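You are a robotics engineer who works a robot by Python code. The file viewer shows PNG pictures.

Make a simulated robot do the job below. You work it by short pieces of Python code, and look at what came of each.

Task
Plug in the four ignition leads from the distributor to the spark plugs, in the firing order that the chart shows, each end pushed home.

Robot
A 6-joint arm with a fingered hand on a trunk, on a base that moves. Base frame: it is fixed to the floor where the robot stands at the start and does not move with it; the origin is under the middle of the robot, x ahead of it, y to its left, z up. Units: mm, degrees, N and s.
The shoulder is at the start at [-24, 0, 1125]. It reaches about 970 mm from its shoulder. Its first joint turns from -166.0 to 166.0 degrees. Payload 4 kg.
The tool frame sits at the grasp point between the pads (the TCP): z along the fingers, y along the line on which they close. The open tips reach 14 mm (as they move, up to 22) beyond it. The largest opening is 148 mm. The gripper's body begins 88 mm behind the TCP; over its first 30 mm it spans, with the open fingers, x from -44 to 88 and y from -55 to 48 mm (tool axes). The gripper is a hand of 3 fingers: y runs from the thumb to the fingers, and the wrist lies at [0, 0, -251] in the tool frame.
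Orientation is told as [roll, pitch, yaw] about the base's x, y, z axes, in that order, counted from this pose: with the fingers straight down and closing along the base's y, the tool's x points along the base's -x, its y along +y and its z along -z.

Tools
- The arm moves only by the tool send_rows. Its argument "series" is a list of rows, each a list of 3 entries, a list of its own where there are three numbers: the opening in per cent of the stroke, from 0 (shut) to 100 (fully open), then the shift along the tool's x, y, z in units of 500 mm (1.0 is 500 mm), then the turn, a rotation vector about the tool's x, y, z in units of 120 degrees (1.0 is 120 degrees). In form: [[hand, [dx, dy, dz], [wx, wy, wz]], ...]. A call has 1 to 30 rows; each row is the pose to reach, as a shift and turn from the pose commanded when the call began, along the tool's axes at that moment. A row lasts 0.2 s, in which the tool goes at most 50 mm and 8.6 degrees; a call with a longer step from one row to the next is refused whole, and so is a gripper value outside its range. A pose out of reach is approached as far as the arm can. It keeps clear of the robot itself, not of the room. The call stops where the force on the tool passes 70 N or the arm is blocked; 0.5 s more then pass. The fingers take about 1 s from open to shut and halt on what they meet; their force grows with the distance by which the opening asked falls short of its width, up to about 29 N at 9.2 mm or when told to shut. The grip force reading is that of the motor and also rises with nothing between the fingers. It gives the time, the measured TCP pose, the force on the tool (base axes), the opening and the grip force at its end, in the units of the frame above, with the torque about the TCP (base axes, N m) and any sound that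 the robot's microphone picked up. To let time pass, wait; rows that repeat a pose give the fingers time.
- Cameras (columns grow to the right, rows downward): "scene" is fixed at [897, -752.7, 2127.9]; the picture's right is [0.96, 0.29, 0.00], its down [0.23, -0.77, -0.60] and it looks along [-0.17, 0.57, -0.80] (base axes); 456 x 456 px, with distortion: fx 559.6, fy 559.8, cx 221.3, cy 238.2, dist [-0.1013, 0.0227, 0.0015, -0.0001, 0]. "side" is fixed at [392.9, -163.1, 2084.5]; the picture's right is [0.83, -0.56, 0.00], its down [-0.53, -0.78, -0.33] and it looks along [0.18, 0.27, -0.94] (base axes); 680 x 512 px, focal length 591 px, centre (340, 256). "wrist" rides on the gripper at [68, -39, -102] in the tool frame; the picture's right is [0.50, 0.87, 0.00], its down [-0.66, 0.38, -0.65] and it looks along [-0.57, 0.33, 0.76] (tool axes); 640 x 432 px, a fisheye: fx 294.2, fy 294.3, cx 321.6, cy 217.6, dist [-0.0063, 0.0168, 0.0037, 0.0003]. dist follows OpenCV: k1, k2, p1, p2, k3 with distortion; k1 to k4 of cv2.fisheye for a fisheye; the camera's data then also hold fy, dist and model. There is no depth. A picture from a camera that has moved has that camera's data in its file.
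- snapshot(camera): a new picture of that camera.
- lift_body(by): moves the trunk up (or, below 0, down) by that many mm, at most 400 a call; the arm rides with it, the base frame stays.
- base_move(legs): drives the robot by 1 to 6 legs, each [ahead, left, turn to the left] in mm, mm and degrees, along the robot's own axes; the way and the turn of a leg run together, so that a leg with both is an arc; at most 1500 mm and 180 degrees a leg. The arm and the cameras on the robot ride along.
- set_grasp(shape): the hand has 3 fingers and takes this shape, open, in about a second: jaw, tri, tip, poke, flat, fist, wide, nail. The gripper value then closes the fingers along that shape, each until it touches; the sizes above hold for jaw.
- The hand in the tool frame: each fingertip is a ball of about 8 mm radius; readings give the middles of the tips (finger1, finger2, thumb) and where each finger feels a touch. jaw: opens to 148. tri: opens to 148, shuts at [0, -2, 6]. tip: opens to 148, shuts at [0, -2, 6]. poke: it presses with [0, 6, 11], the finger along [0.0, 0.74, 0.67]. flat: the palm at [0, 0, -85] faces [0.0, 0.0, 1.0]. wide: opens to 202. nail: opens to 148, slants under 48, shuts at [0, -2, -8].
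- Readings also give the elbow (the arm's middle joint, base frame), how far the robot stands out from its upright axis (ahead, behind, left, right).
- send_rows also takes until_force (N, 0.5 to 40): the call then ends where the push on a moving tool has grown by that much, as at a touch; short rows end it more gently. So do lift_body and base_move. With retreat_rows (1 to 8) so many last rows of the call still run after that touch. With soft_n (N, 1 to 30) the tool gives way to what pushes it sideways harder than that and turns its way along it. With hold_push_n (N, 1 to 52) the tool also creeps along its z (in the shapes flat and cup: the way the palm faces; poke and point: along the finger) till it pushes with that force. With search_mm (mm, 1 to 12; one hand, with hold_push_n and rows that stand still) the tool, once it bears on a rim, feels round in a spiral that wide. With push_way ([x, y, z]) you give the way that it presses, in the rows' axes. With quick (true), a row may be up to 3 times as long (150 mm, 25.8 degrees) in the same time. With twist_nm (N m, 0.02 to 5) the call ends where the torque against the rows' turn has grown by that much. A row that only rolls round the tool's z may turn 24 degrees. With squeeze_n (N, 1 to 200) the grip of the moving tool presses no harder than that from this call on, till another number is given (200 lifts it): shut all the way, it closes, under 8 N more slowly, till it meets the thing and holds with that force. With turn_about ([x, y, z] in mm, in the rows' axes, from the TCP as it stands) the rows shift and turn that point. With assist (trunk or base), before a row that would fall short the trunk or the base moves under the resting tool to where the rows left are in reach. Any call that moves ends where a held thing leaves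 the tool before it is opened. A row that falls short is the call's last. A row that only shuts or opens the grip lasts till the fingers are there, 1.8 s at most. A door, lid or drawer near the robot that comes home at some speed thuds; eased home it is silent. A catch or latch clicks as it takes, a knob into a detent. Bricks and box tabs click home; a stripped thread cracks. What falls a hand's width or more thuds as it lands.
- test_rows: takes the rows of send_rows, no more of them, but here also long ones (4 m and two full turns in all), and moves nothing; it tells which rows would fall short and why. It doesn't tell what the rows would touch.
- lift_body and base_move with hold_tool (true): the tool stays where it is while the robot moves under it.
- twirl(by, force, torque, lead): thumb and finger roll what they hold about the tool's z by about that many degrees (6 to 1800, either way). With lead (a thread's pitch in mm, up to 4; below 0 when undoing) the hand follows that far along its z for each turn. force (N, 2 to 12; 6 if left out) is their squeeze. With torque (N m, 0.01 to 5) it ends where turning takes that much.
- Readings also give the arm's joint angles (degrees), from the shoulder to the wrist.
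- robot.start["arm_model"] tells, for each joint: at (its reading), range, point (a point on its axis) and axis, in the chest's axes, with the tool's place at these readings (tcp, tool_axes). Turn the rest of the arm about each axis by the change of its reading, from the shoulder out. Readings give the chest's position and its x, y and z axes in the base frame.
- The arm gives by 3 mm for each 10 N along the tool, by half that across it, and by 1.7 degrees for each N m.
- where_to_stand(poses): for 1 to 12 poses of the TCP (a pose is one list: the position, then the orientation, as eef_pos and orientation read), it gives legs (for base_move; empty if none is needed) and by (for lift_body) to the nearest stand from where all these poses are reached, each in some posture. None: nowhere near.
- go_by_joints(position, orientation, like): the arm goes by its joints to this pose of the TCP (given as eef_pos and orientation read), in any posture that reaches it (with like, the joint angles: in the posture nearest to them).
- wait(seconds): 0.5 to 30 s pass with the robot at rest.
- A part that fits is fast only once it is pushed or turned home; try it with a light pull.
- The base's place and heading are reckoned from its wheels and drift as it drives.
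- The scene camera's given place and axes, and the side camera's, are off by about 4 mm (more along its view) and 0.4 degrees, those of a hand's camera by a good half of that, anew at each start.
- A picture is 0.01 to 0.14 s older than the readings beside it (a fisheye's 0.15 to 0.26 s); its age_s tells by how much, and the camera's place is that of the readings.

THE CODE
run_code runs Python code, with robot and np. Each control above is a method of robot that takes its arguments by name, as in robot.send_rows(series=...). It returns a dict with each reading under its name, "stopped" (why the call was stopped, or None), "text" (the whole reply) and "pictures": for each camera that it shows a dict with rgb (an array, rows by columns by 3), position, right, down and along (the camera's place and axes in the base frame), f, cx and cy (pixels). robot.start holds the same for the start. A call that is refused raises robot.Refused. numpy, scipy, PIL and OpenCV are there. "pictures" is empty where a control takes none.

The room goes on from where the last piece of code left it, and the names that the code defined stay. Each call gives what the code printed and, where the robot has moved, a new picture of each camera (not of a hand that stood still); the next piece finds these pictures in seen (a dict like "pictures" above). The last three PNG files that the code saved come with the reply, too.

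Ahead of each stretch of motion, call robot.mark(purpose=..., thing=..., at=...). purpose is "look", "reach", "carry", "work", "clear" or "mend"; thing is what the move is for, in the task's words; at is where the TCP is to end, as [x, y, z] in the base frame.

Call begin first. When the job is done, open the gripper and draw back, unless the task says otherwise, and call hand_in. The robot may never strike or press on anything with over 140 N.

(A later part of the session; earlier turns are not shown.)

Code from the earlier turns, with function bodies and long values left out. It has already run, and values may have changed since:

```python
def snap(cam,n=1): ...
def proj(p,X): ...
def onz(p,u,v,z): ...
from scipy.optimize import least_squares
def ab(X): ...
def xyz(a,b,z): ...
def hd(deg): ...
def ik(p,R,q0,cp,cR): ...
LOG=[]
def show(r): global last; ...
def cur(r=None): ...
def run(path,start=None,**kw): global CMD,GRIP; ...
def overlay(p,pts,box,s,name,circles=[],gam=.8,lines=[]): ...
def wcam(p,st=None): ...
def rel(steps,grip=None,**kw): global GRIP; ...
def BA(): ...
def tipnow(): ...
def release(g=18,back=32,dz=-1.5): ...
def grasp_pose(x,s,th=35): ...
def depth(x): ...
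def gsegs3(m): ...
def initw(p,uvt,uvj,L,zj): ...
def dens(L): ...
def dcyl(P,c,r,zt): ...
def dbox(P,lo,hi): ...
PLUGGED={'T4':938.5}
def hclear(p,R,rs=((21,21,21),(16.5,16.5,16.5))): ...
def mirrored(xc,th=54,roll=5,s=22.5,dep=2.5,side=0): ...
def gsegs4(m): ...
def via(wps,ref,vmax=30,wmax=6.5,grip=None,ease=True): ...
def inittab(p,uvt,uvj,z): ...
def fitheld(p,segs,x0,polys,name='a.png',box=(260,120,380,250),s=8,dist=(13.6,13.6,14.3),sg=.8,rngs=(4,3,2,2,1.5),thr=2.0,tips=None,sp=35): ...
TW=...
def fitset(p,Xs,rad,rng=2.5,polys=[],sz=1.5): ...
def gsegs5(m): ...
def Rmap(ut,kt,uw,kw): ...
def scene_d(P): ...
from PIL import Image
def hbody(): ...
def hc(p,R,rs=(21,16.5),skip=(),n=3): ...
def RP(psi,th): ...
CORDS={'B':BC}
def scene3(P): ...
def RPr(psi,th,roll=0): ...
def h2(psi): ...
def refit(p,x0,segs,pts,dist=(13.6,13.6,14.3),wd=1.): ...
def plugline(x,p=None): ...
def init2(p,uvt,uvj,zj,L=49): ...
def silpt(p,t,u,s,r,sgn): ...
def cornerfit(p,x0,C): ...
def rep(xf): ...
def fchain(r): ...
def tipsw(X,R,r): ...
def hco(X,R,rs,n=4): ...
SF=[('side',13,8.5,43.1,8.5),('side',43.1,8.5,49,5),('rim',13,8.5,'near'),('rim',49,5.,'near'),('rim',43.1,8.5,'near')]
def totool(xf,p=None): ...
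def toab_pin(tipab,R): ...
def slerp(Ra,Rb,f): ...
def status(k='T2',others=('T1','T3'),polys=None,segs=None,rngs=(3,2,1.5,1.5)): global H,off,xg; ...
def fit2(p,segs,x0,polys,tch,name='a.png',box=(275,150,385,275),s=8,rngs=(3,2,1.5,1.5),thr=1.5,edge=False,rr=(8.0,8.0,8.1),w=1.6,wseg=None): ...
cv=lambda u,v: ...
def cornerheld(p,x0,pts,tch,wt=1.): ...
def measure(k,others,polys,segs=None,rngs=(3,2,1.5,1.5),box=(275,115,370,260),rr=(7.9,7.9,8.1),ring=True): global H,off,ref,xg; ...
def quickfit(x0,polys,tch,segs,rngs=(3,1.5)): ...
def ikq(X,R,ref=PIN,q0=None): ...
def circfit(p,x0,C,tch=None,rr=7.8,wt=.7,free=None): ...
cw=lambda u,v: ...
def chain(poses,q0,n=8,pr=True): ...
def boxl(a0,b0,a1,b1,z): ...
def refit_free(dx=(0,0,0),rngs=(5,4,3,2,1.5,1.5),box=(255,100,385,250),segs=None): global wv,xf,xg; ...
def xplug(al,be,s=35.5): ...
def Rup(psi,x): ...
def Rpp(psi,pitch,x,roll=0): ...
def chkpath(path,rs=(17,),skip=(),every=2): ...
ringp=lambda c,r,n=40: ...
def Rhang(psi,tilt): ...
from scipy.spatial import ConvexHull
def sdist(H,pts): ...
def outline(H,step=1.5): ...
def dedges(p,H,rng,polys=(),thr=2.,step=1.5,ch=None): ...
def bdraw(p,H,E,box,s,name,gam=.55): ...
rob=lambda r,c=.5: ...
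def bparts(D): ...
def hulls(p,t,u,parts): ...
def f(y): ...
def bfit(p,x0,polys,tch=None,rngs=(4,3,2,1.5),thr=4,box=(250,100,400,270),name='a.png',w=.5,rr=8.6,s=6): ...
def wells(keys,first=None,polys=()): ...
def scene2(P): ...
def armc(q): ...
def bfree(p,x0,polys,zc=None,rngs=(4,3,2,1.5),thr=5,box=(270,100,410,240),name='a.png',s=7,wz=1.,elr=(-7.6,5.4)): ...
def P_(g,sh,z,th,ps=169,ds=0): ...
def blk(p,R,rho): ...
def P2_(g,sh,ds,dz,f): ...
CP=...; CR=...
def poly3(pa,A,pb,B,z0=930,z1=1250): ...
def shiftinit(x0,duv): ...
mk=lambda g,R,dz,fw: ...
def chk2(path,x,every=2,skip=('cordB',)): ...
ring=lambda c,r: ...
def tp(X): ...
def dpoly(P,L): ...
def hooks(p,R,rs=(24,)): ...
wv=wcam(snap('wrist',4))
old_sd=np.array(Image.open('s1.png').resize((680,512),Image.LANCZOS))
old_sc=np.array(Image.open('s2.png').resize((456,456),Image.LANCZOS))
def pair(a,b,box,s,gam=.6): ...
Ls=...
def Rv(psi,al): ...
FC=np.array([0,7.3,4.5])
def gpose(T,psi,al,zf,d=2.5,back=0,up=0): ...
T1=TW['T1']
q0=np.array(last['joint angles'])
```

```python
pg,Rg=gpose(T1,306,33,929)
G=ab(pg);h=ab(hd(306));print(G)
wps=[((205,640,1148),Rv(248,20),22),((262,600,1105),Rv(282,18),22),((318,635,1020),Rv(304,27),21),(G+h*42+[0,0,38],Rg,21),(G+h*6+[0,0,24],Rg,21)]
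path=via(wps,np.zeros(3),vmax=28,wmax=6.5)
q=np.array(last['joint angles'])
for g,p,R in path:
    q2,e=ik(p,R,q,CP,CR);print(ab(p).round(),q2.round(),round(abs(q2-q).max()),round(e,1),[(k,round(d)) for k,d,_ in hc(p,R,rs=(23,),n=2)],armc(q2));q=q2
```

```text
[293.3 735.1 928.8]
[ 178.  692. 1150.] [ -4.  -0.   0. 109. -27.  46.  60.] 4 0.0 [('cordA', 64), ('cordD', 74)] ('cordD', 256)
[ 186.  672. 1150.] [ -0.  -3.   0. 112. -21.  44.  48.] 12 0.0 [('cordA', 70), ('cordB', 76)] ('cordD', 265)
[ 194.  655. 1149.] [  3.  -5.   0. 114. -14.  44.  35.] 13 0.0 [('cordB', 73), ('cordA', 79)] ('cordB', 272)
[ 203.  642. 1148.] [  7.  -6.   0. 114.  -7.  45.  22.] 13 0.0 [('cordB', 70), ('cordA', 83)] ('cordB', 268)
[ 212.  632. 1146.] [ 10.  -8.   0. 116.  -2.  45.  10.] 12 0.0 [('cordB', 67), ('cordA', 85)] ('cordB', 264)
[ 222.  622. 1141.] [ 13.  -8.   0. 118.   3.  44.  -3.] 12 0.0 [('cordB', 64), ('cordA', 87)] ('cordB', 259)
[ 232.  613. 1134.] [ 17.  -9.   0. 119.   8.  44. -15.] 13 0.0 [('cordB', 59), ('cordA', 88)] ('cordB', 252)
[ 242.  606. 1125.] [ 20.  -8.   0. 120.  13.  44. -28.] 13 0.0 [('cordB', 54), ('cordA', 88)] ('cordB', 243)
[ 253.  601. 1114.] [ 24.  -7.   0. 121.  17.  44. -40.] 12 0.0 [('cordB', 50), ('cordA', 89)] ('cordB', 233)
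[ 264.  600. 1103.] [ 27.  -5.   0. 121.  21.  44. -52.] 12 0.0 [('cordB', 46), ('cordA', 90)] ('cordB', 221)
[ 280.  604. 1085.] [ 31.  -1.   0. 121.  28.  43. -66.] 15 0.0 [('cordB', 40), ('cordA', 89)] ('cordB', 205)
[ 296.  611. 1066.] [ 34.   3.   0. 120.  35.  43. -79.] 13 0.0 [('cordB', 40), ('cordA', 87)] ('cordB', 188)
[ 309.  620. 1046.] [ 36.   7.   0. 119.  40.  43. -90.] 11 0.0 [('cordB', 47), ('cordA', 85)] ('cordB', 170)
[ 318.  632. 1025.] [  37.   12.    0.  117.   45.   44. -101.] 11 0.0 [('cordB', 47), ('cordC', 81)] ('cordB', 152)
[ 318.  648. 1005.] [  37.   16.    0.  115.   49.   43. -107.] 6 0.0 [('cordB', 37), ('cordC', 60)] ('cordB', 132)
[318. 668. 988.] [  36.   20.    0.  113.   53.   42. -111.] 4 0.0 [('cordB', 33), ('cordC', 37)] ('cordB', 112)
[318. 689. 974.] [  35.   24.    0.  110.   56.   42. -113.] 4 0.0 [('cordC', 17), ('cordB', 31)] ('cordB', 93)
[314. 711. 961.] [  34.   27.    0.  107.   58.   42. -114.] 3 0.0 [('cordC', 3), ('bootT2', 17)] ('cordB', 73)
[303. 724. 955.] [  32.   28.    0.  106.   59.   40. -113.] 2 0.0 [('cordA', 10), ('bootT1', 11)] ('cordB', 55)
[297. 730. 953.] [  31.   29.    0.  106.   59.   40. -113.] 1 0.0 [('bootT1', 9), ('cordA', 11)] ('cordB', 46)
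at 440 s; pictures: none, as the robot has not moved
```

```python
wps[3]=(G+h*42+[-4,-3,38],Rg,21)
path=via(wps,np.zeros(3),vmax=28,wmax=6.5)
robot.mark(purpose='mend',thing='grey end of lead 1',at=list(map(float,pg)))
r=run(path)
snap('wrist');wv=wcam(snap('wrist',4));sd=snap('side',8);sc=snap('scene',8)
Ls=[]
for k,t in TW.items():
    Ls+=[ringp(np.r_[t[:2],902.6],10),ringp(np.r_[t[:2],902.6],8.5),ringp(np.r_[t[:2],938.5],5)]
overlay(wv,[],(200,60,420,260),5,'b.png',gam=.55,lines=Ls)
Image.fromarray(np.vstack([pair(old_sd,sd['rgb'],(172,118,222,163),12),pair(old_sc,sc['rgb'],(198,95,248,140),12)])).save('d.png')
```

```text
stop None | ab [295.1 731.3 953.2] o [33.0, 0.2, -11.3] F [-0.7 -0.6  0.1] T [0.01, -0.01, -0.04] w 30.2 gf 0.0 
 tips [[20.3, 12.1, 6.0], [-20.1, 12.1, 6.5], [0.2, -23.3, 6.4]] q [30.8, 28.8, 0.0, 105.8, 59.2, 39.9, -112.3]
  ["joints allow a turn about the tool's z of: [280.0, -60.0]", 'stops so far: 1, the hardest at 77 N']
at 444 s; pictures: scene, wrist, side, b.png, d.png
```

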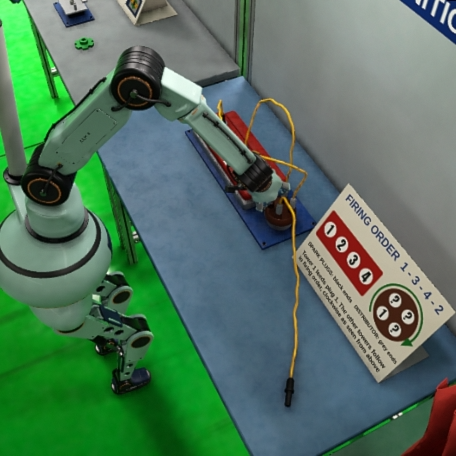

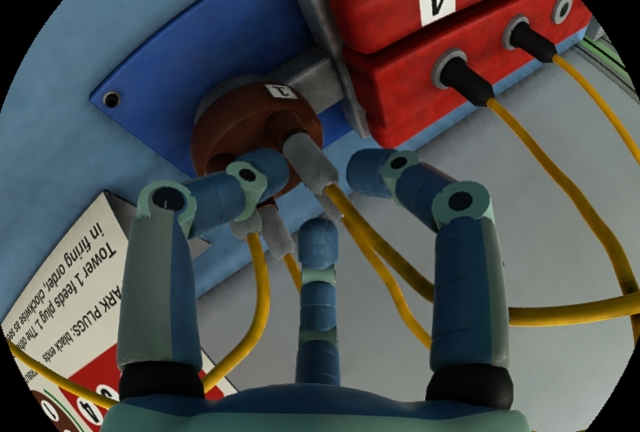

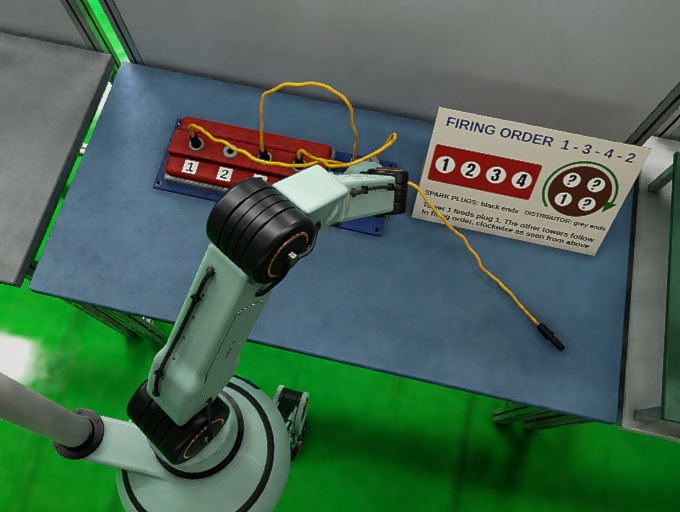

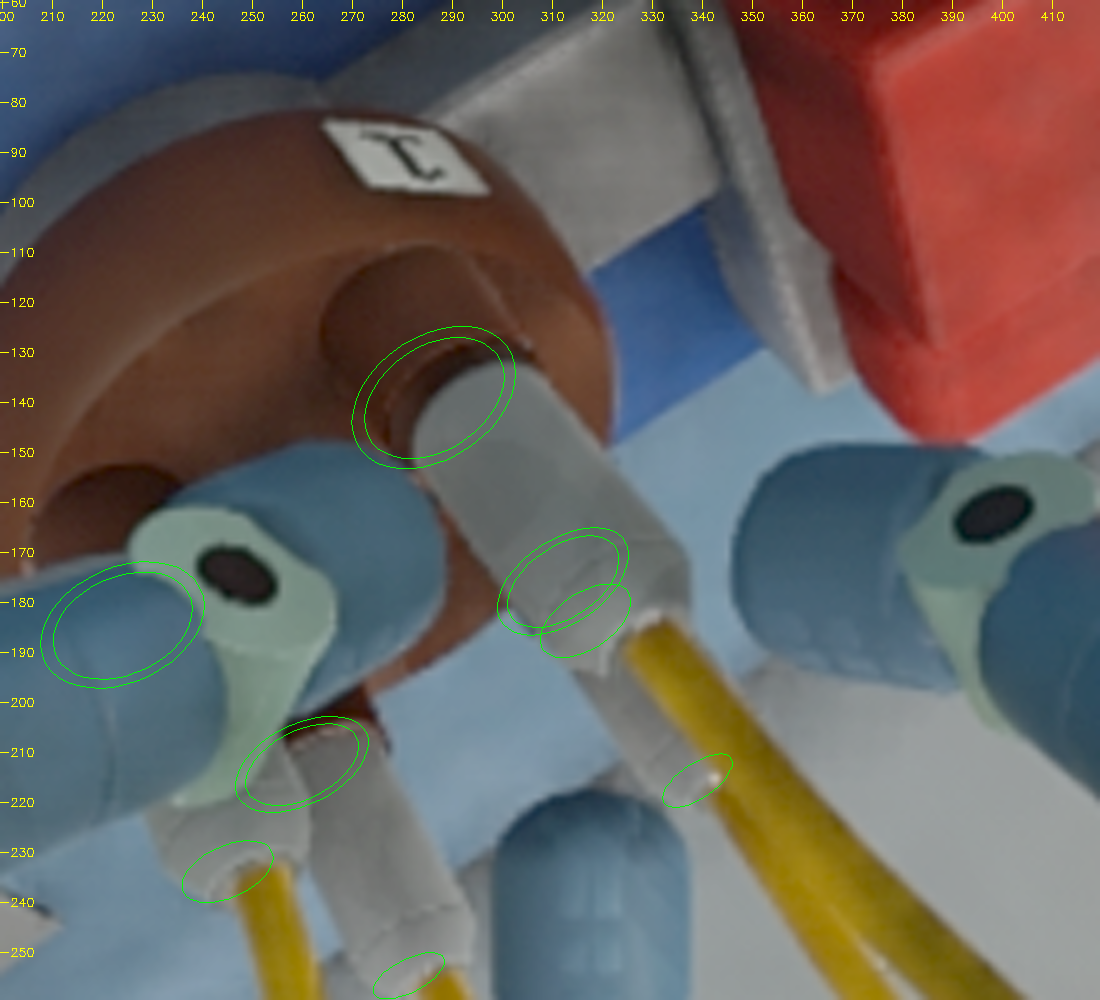

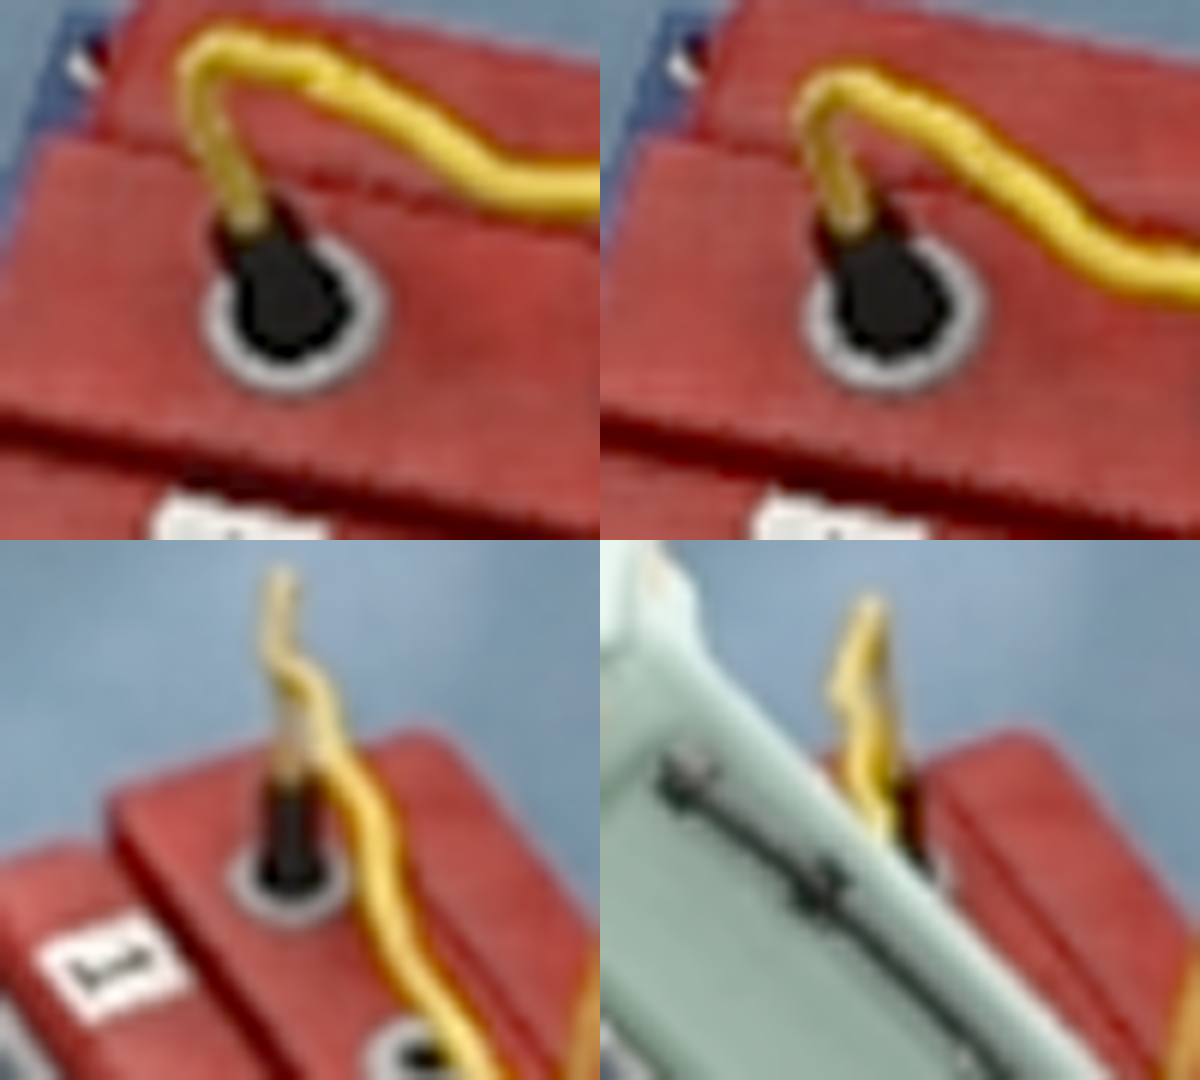

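```python
GP=[[(13,8.5),(43.1,8.5),(49,5)]]
Ep=np.array([(282,148),(283,142),(287,137),(292,133.5),(298,131.6),(304,132.2),(310,137),(320,149.5),(330,161.5),(336.5,170),(338,177),(285,156),(292,166),(298,175.5),(304,184.5),(310,190.5),(316,193)],float)
def gfit(p,Ep,x0):
    def Hh(x):
        u=xyz(*np.r_[np.radians(x[3:5]),-1]);u/=np.linalg.norm(u);return hulls(p,xyz(*x[:3])+13*u,u,GP)
    s=least_squares(lambda x:np.r_[sdist(Hh(x),Ep)/.5,(x[0]-T1[0])/2,(x[1]-T1[1])/2],x0);return s.x,Hh(s.x),s.fun
xx,Hx,fu=gfit(wv,Ep,np.r_[T1[:2],907,0,0]);print(xx.round(1),fu.round(1))
bdraw(wv,Hx,Ep,(255,100,365,215),9,'a.png')
# tower base offset in this picture
for k in ('T1',):
    print(ab(onz(wv,284,125,887)))
overlay(wv,[],(255,100,365,215),9,'b.png',gam=.45,lines=[ringp(np.r_[T1[:2]+d,z],10) for z in (887,902.6) for d in ([0,0],)])
```

```text
[287.1 741.1 908.9   1.6   4.4] [-0.8  0.5  0.2  0.  -0.1 -0.3  0.2 -0.5 -0.5 -0.7  1.4 -0.2 -0.4  0.5
  0.8 -1.1 -0.1 -1.3  0.5]
[286.1 744.7 887. ]
at 444 s; pictures: a.png, b.png
```

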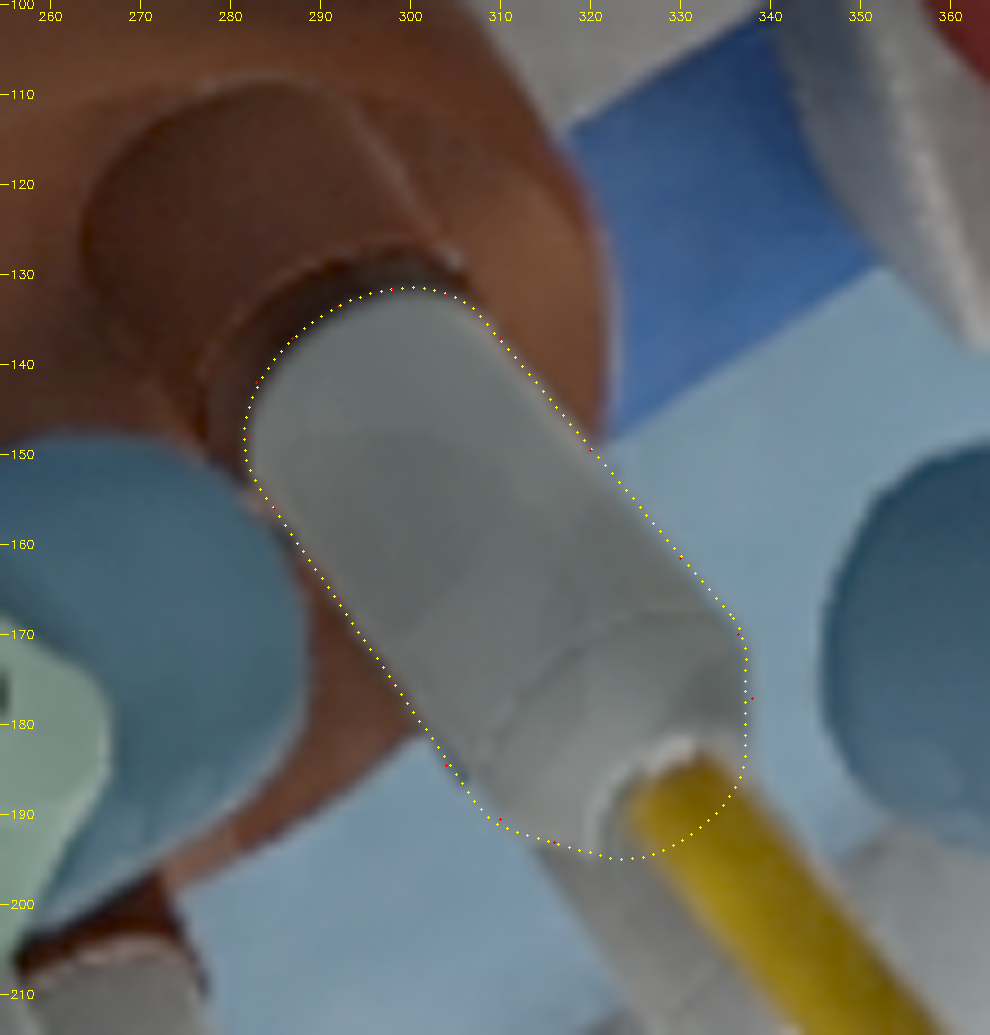

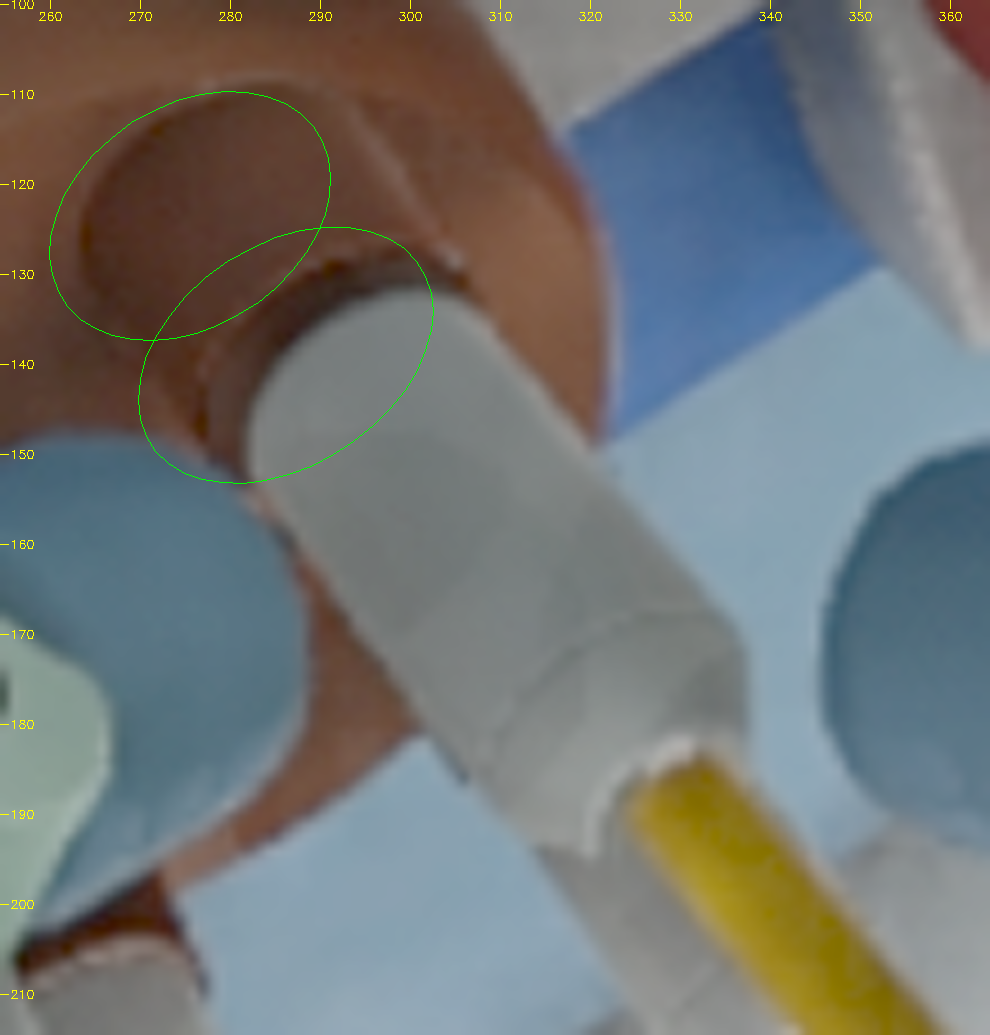

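```python
Et=np.array([(277.5,146),(279,138),(284,132),(291,128.3),(298,127),(304,128),(306,131)],float)
Eb=np.array([(263.3,126),(266,118),(272,112),(280,108.7),(287,109),(292,111)],float)
def ringd(c,r,E):
    return sdist([ConvexHull(proj(wv,ringp(c,r,60)))],E)
s=least_squares(lambda x:np.r_[ringd(np.r_[x[:2],x[2]],10,Et)/.5,ringd(np.r_[x[:2],x[2]-x[3]],10,Eb)/.5,(x[2]-902.6)/1.5,(x[3]-17)/2],np.r_[T1,16]);print(s.x.round(1),s.fun.round(1))
Tn=s.x[:3].copy();T1_=T1.copy();T1=Tn
xx,Hx,fu=gfit(wv,Ep,xx);print(xx.round(1));T1=T1_
pc_,Rc_=cur();print(ab(pc_+Rc_@FC))
pg,Rg=gpose(Tn,306,33,932.5);print(ab(pg))
for nm,t in zip(('f1','f2','th'),last['fingertips']):
    X=ab(pg+Rg@np.array(t));c=xx[:2]-np.radians(xx[3:5])*(X[2]-xx[2]);print(nm,X.round(1),np.linalg.norm(X[:2]-c).round(1))
```

```text
[287.4 744.5 902.3  19.9] [-2.  -0.   0.6  0.1 -0.1  0.6 -1.5  1.1  0.4  0.  -0.3 -0.6  1.1 -0.2
  1.5]
[287.  741.8 908.1   1.6   3. ]
[290.1 738.3 953.4]
[291.  739.6 932.3]
f1 [266.7 738.5 933.9] 19.7
f2 [299.2 762.5 933.4] 25.5
th [300.3 726.5 914.2] 20.1
at 444 s; pictures: none, as the robot has not moved
```

```python
pg,Rg=gpose(np.array([287.3,741.6]),306,33,932)
G=ab(pg);t0=ab(pc_)
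path=via([(G+[.8,-1,12],Rg,21),(G,Rg,21)],np.zeros(3),vmax=9)
path+=[(16,pg,Rg),(11,pg,Rg),(4,pg,Rg),(4,pg,Rg)]
robot.mark(purpose='mend',thing='grey end of lead 1',at=list(map(float,pg)))
r=run(path,squeeze_n=10)
snap('wrist');wv=wcam(snap('wrist',4))
overlay(wv,[],(240,110,390,260),7,'b.png',gam=.5)
```

```text
stop None | ab [289.6 736.6 932.3] o [33.1, 0.2, -10.8] F [-0.6  0.   0.2] T [0.01, -0.02, 0.01] w 24.4 gf 10.4 
 tips [[13.1, 6.3, 3.1], [-13.6, 6.8, 4.0], [0.3, -15.7, 3.0]] q [29.9, 31.4, 0.0, 105.4, 61.6, 38.6, -114.9]
  ['mean force: [0.84, 0.54, -0.1]', 'touch: [[7.2, 5.7, 2.6], [-7.6, 5.3, 3.0], [-0.4, -9.3, 6.5]]', "joints allow a turn about the tool's z of: [280.0, -50.0]", 'stops so far: 1, the hardest at 77 N']
at 447 s; pictures: scene, wrist, side, b.png
```

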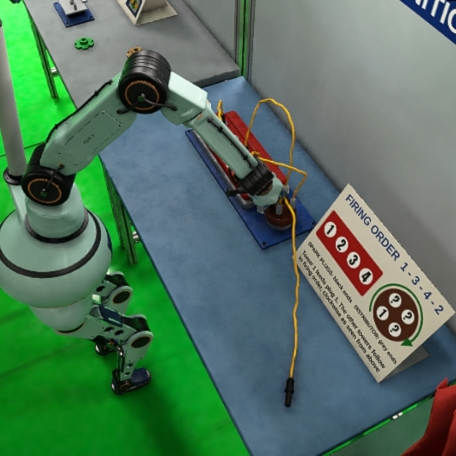

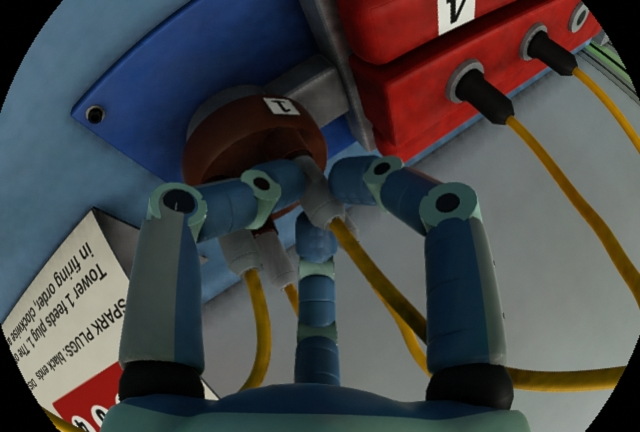

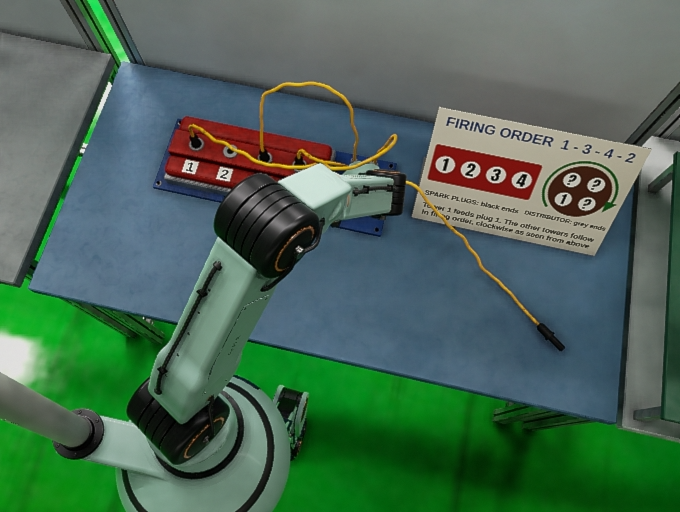

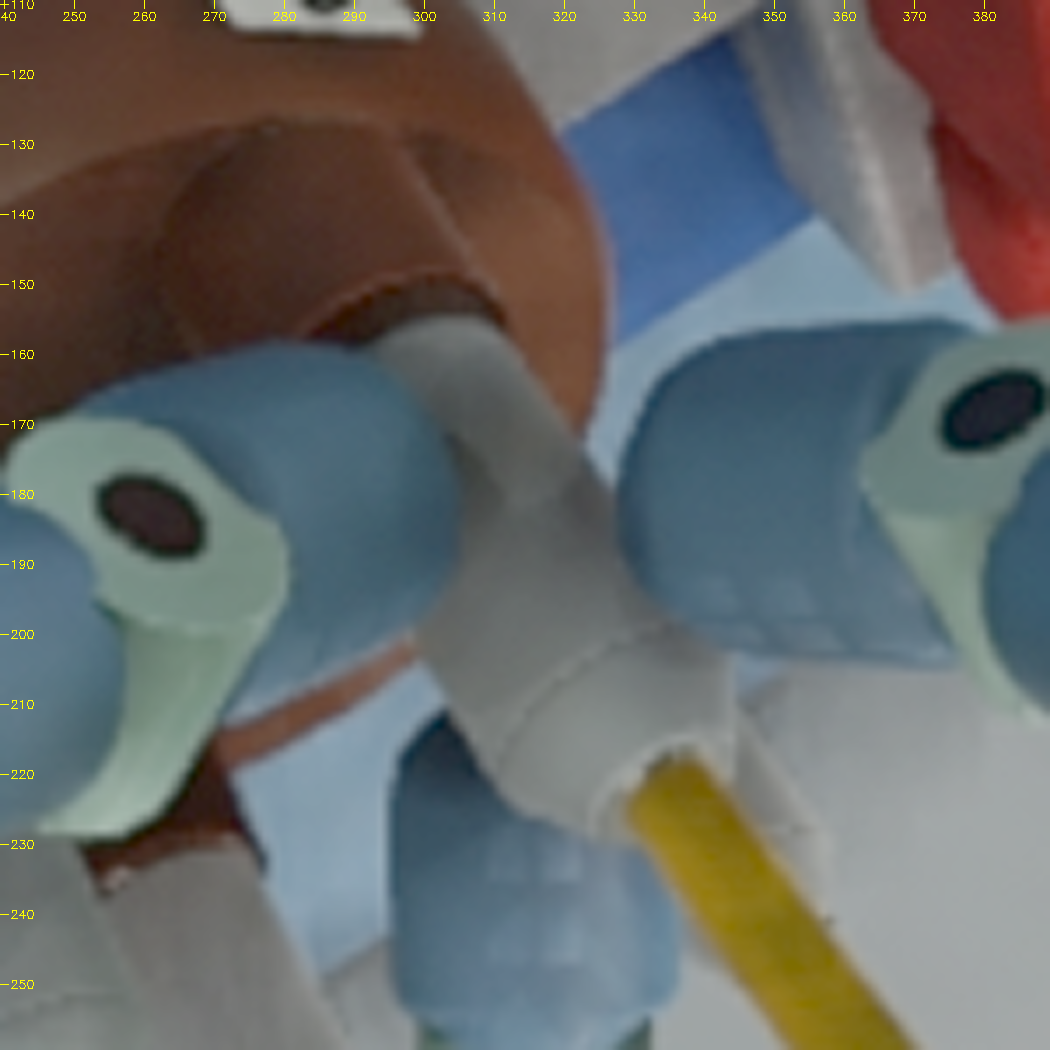

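```python
Et=np.array([(284,156.5),(290,152),(296,149.5),(302,148.8),(307,150),(310,153)],float)
Eb=np.array([(262.5,146),(265,138),(271,131),(279,126.5),(287,126),(293,127.5)],float)
s=least_squares(lambda x:np.r_[ringd(np.r_[x[:2],x[2]],10,Et)/.5,ringd(np.r_[x[:2],x[2]-x[3]],10,Eb)/.5,(x[2]-902.6)/1.5,(x[3]-18)/1.5],np.r_[T1,18]);print(s.x.round(1),s.fun.round(1))
Tn=s.x[:3].copy()
Ep=np.array([(294,158),(299,155.3),(305,154.6),(310,156),(314,161),(321,171),(326,178),(342,203),(344.5,209),(299.5,201),(304,209),(310,219),(315,225),(322,228.5)],float)
T1=Tn;xx,Hx,fu=gfit(wv,Ep,np.r_[Tn[:2],907,0,0]);T1=T1_;print(xx.round(1),fu.round(1))
bdraw(wv,Hx,Ep,(255,120,365,240),8,'a.png')
pc_,Rc_=cur();print([ab(pc_+Rc_@np.array(t)).round(1) for t in last['touch']])
```

```text
[287.7 742.1 902.4  19.7] [-0.2  0.2  0.3 -0.  -0.5 -1.8  0.  -0.7 -0.2  0.6  0.1  1.8 -0.1  1.2]
[287.3 741.9 904.4  -0.3  -9.9] [ 0.3  0.9 -0.3 -0.8 -0.1  0.1  0.4 -1.6  1.  -1.1 -0.3  0.1 -0.   0.2
 -0.2 -0.1]
[array([280.2, 737.3, 933.3]), array([292.2, 745.9, 932.7]), array([292.4, 733.3, 921.8])]
at 447 s; pictures: a.png
```

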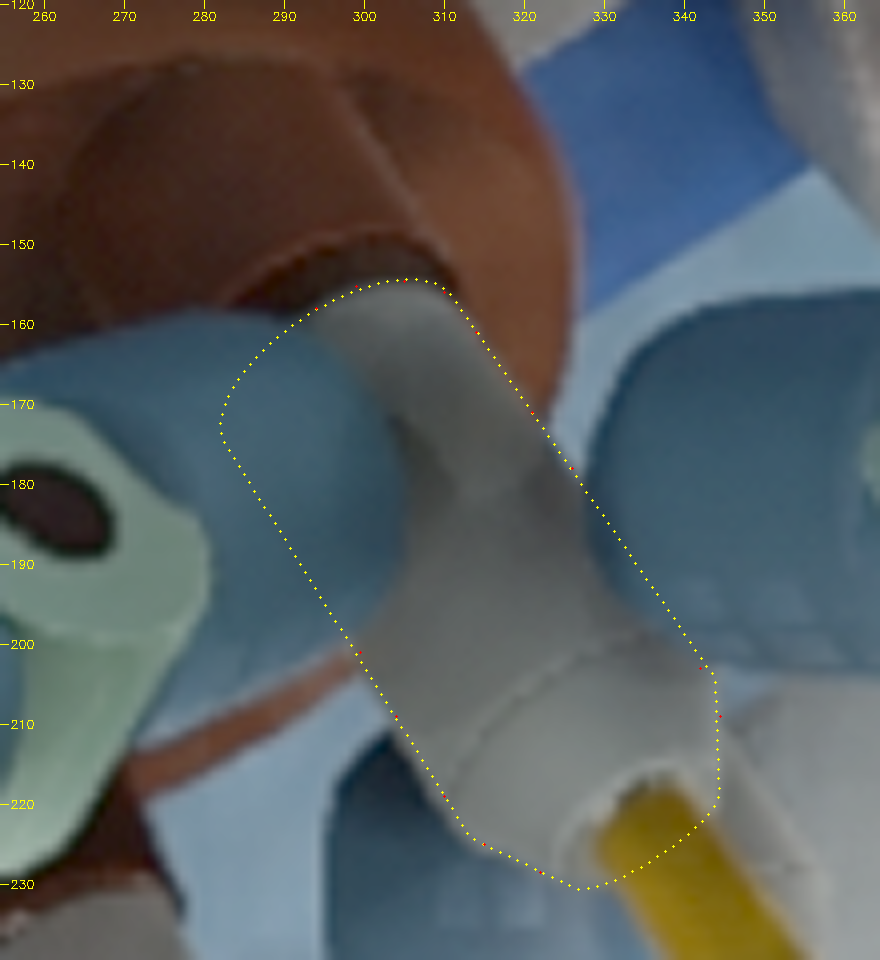

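```python
robot.mark(purpose='mend',thing='grey end of lead 1 into tower 1',at=list(map(float,pc_+xyz(.6,1.1,-6))))
r=rel([(.6,1.1,-d) for d in (.5,2.5,4.5,6.5,8.5,10.5,12.5,14.5,16.5)],grip=2,squeeze_n=17,until_force=21)
snap('wrist');wv=wcam(snap('wrist',4))
overlay(wv,[],(240,110,390,260),7,'b.png',gam=.5)
```

```text
stop stopped in row 9: the force on the tool changed by as much as was asked; the commanded pose now lies on the row's line, as far along as the tool got | ab [292.3 735.7 927.5] o [33.3, -0.1, -10.8] F [-0.7 -1.8  7.1] T [-0.05, 0.03, -0.02] w 22.3 gf 17.1 
 tips [[12.0, 8.0, 3.1], [-14.0, 7.7, 3.7], [-0.3, -11.4, 3.7]] q [30.1, 32.1, 0.0, 105.4, 62.9, 38.3, -116.7]
  ['touch: [[7.2, 8.7, 3.1], [-9.3, 6.9, 2.5], [-0.8, -7.1, 4.8]]', "joints allow a turn about the tool's z of: [290.0, -50.0]", 'stops so far: 1, the hardest at 77 N', "stopped in row 9: the force on the tool changed by as much as was asked; the commanded pose now lies on the row's line, as far along as the tool got"]
at 449 s; pictures: scene, wrist, side, b.png
```

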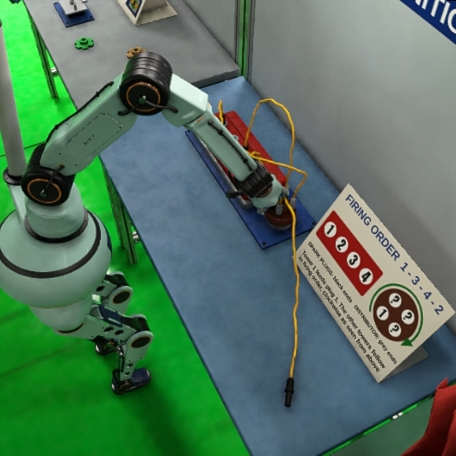

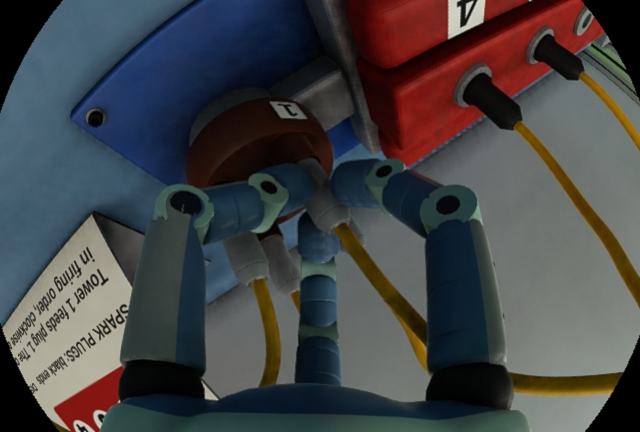

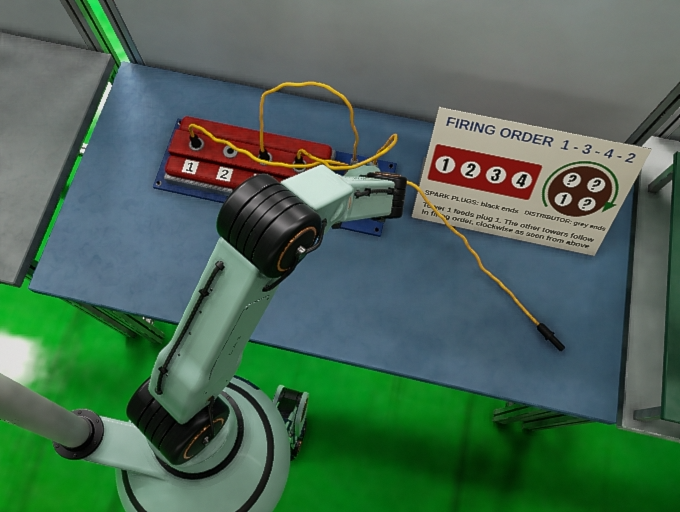

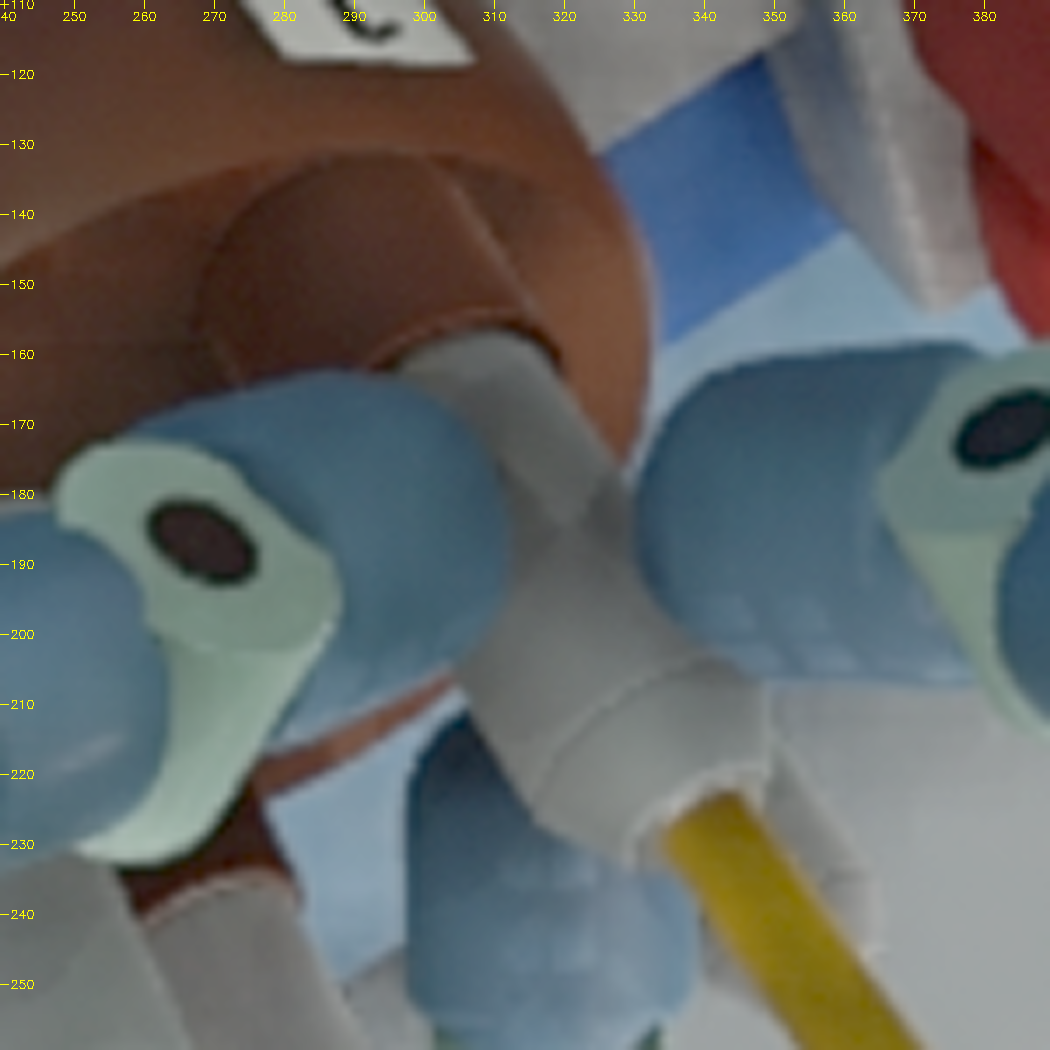

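```python
pc_,Rc_=cur();wv_push=wv
robot.mark(purpose='mend',thing='grey end of lead 1 (light pull check)',at=list(map(float,pc_+[0,0,4])))
r=rel([(0,0,3),(0,0,5.5),(0,0,7),(0,0,7),(0,0,7)],grip=2,squeeze_n=17)
snap('wrist');wv=wcam(snap('wrist',4))
Image.fromarray(pair(wv_push['rgb'],wv['rgb'],(270,125,360,240),7,.5)).save('b.png')
```

```text
stop None | ab [291.7 736.7 929.3] o [33.0, 0.1, -10.7] F [ 0.  -3.  -1.2] T [-0.12, 0.05, 0.0] w 22.2 gf 16.6 
 tips [[11.7, 5.3, 3.1], [-12.8, 6.7, 3.2], [-0.6, -14.1, 2.2]] q [29.9, 31.8, 0.0, 105.2, 62.0, 38.4, -115.5]
  ['mean force: [-2.29, -1.71, -1.44]', 'touch: [[6.9, 5.8, 2.0], [-9.5, 5.2, 2.7], [-1.7, -8.9, 5.6]]', "joints allow a turn about the tool's z of: [280.0, -50.0]", 'stops so far: 1, the hardest at 77 N']
at 450 s; pictures: scene, wrist, side, b.png
```

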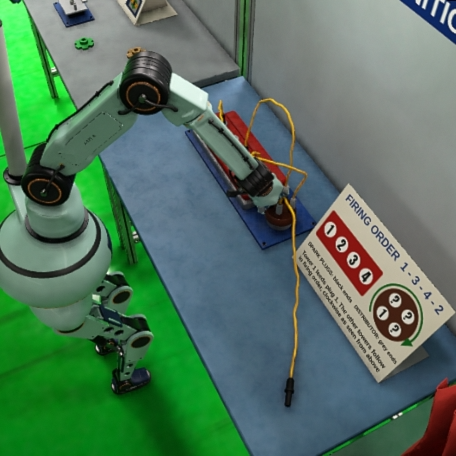

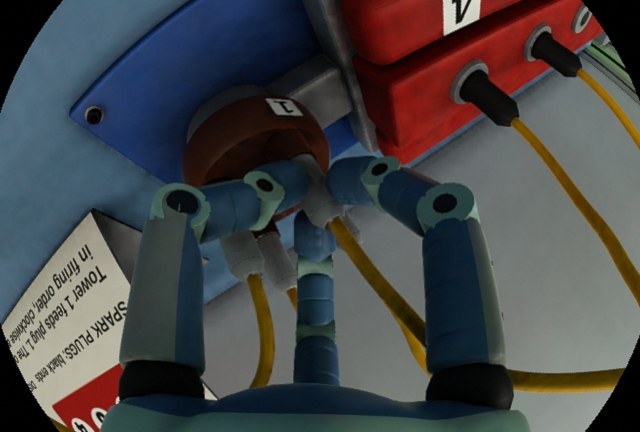

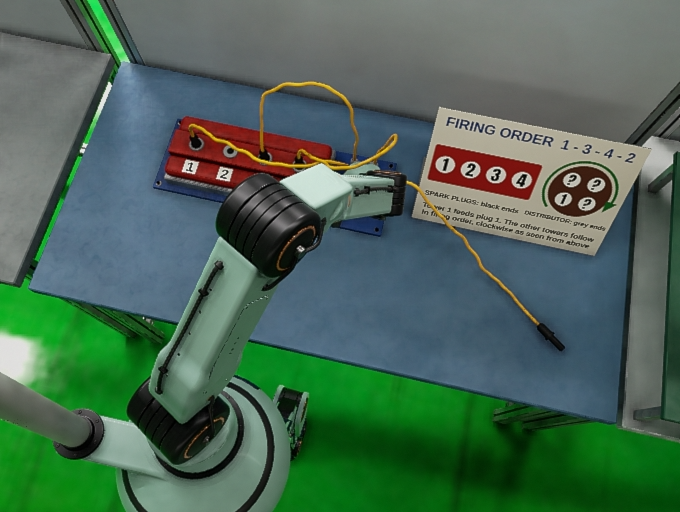

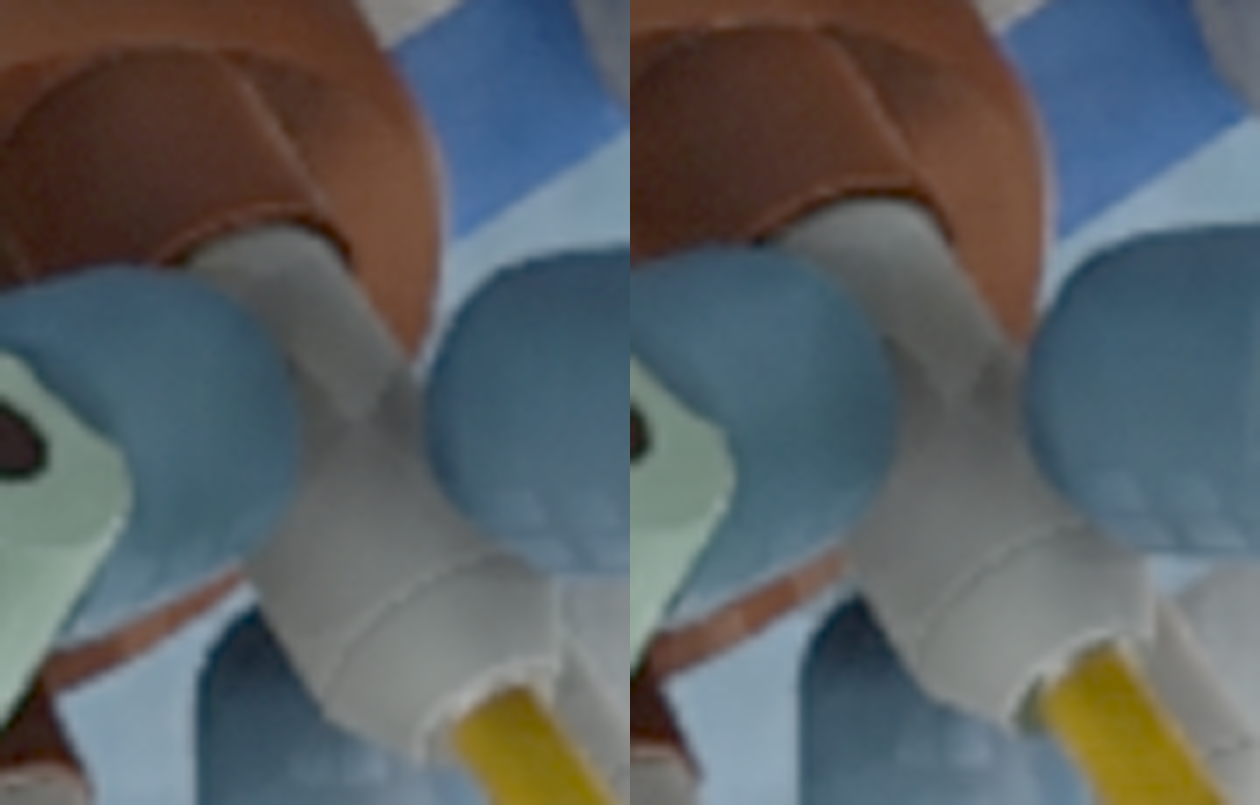

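```python
r=rel([(0,0,2),(0,0,4),(0,0,4),(0,0,4)],grip=2,squeeze_n=17)
snap('wrist');wv2=wcam(snap('wrist',4))
Image.fromarray(pair(wv['rgb'],wv2['rgb'],(270,125,360,240),7,.5)).save('b.png')
for l in LOG:
    if 'mean force' in l and l['gripper_force']>8:print(l['time_s'],ab(l['eef_pos']).round(),l['mean force'])
```

```text
stop None | ab [291.6 737.2 932.3] o [33.0, 0.1, -10.6] F [ 0.3 -3.2 -4.6] T [-0.12, 0.1, -0.02] w 22.0 gf 16.7 
 tips [[11.7, 5.3, 3.1], [-12.8, 6.7, 3.2], [-0.6, -14.1, 2.2]] q [29.9, 31.5, 0.0, 105.1, 61.4, 38.6, -114.8]
  ['mean force: [-2.07, -2.69, -4.2]', 'touch: [[7.5, 5.8, 2.5], [-9.1, 5.0, 3.0], [0.3, -9.3, 5.6]]', "joints allow a turn about the tool's z of: [280.0, -50.0]", 'stops so far: 1, the hardest at 77 N']
14.2 [163. 575. 838.] [0.01, -0.16, -0.21]
14.7 [163. 575. 838.] [0.2, 0.02, -0.19]
16.9 [168. 575. 872.] [-0.05, -0.08, -0.25]
21.2 [325. 788. 958.] [0.13, -0.15, -0.13]
24.0 [320. 789. 947.] [0.53, -0.22, 0.02]
25.2 [320. 789. 947.] [-0.01, 0.0, 0.19]
39.8 [325. 799. 923.] [0.04, 0.01, 0.05]
40.5 [325. 799. 923.] [0.09, 0.19, -0.19]
46.1 [326. 789. 951.] [-0.12, 0.1, -0.52]
53.0 [324. 787. 931.] [-0.11, 0.53, 2.08]
56.2 [324. 789. 922.] [-0.03, 1.34, 14.02]
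57.9 [326. 787. 926.] [0.02, 0.94, -3.77]
68.5 [187. 516. 837.] [0.42, 0.22, 3.59]
69.0 [186. 516. 837.] [-0.19, 0.37, 2.3]
73.6 [323. 737. 950.] [-0.23, 0.19, -0.34]
75.5 [323. 737. 950.] [0.1, -0.36, -0.26]
81.3 [267. 769. 901.] [-0.55, -0.06, 1.93]
81.8 [267. 769. 901.] [-0.31, -0.49, 2.69]
99.8 [200. 595. 834.] [-0.62, -0.38, 2.56]
100.3 [200. 595. 834.] [-0.35, -0.47, 2.5]
104.8 [254. 640. 889.] [-0.29, -0.03, -0.51]
110.9 [254. 640. 889.] [0.0, 0.01, -0.42]
118.6 [210. 608. 834.] [0.62, 0.42, 12.75]
121.6 [210. 613. 854.] [-0.18, 0.48, -0.32]
126.6 [328. 734. 949.] [-0.16, 0.14, -0.26]
130.3 [325. 734. 944.] [0.21, 0.02, -0.06]
140.2 [265. 688. 849.] [-0.01, 0.08, -0.46]
145.0 [293. 742. 921.] [-0.07, 0.33, 0.16]
157.5 [304. 731. 922.] [-0.56, 0.09, 0.18]
158.0 [304. 731. 922.] [-0.55, 0.37, -0.1]
163.1 [328. 740. 942.] [0.07, -0.21, -0.82]
166.6 [323. 742. 929.] [-0.22, 0.25, 1.18]
168.6 [327. 742. 927.] [0.0, -0.43, 1.35]
170.8 [325. 743. 927.] [0.57, -0.91, 1.33]
174.2 [326. 743. 927.] [-0.34, -0.31, -0.31]
180.4 [296. 748. 925.] [6.16, -2.64, 5.29]
181.0 [296. 748. 923.] [3.76, -1.51, 3.08]
197.8 [329. 743. 937.] [-0.02, 0.41, 0.06]
198.8 [329. 743. 937.] [-0.08, -0.23, -0.22]
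212.5 [328. 739. 939.] [0.5, 0.56, -0.78]
216.6 [329. 739. 930.] [-0.34, 0.34, 0.02]
218.8 [328. 739. 923.] [-0.71, -2.24, 14.76]
220.8 [328. 739. 920.] [-1.07, -2.83, 19.06]
222.4 [329. 739. 922.] [-0.37, -0.08, -2.76]
239.0 [296. 781. 923.] [-0.11, 0.17, 0.95]
243.7 [300. 778. 910.] [0.52, -2.02, 2.08]
244.2 [300. 778. 910.] [1.27, -2.23, 2.53]
247.9 [291. 786. 950.] [0.37, -0.1, -0.42]
252.3 [294. 784. 945.] [0.04, -0.18, -0.51]
265.0 [292. 780. 927.] [0.86, -0.54, -2.05]
281.8 [226. 734. 919.] [-0.4, 0.31, 0.39]
284.6 [226. 734. 911.] [-0.89, 2.22, 7.97]
285.1 [226. 734. 911.] [-0.44, 3.24, 8.09]
321.9 [287. 740. 926.] [-3.45, 0.77, -0.73]
322.6 [287. 740. 927.] [-3.93, 1.29, -1.75]
345.1 [349. 324. 722.] [0.0, 0.09, -0.19]
356.8 [-75. 759. 928.] [0.51, 3.11, -3.95]
379.6 [-188.  912.  838.] [-0.06, -0.73, 0.79]
389.5 [ 83. 761. 929.] [0.51, 1.71, -1.57]
390.2 [ 84. 762. 929.] [0.24, 0.49, -4.72]
431.0 [165. 758. 932.] [-2.11, 0.12, -2.59]
446.5 [290. 737. 932.] [0.84, 0.54, -0.1]
450.0 [292. 737. 929.] [-2.29, -1.71, -1.44]
450.9 [292. 737. 932.] [-2.07, -2.69, -4.2]
at 451 s; pictures: scene, wrist, side, b.png
```

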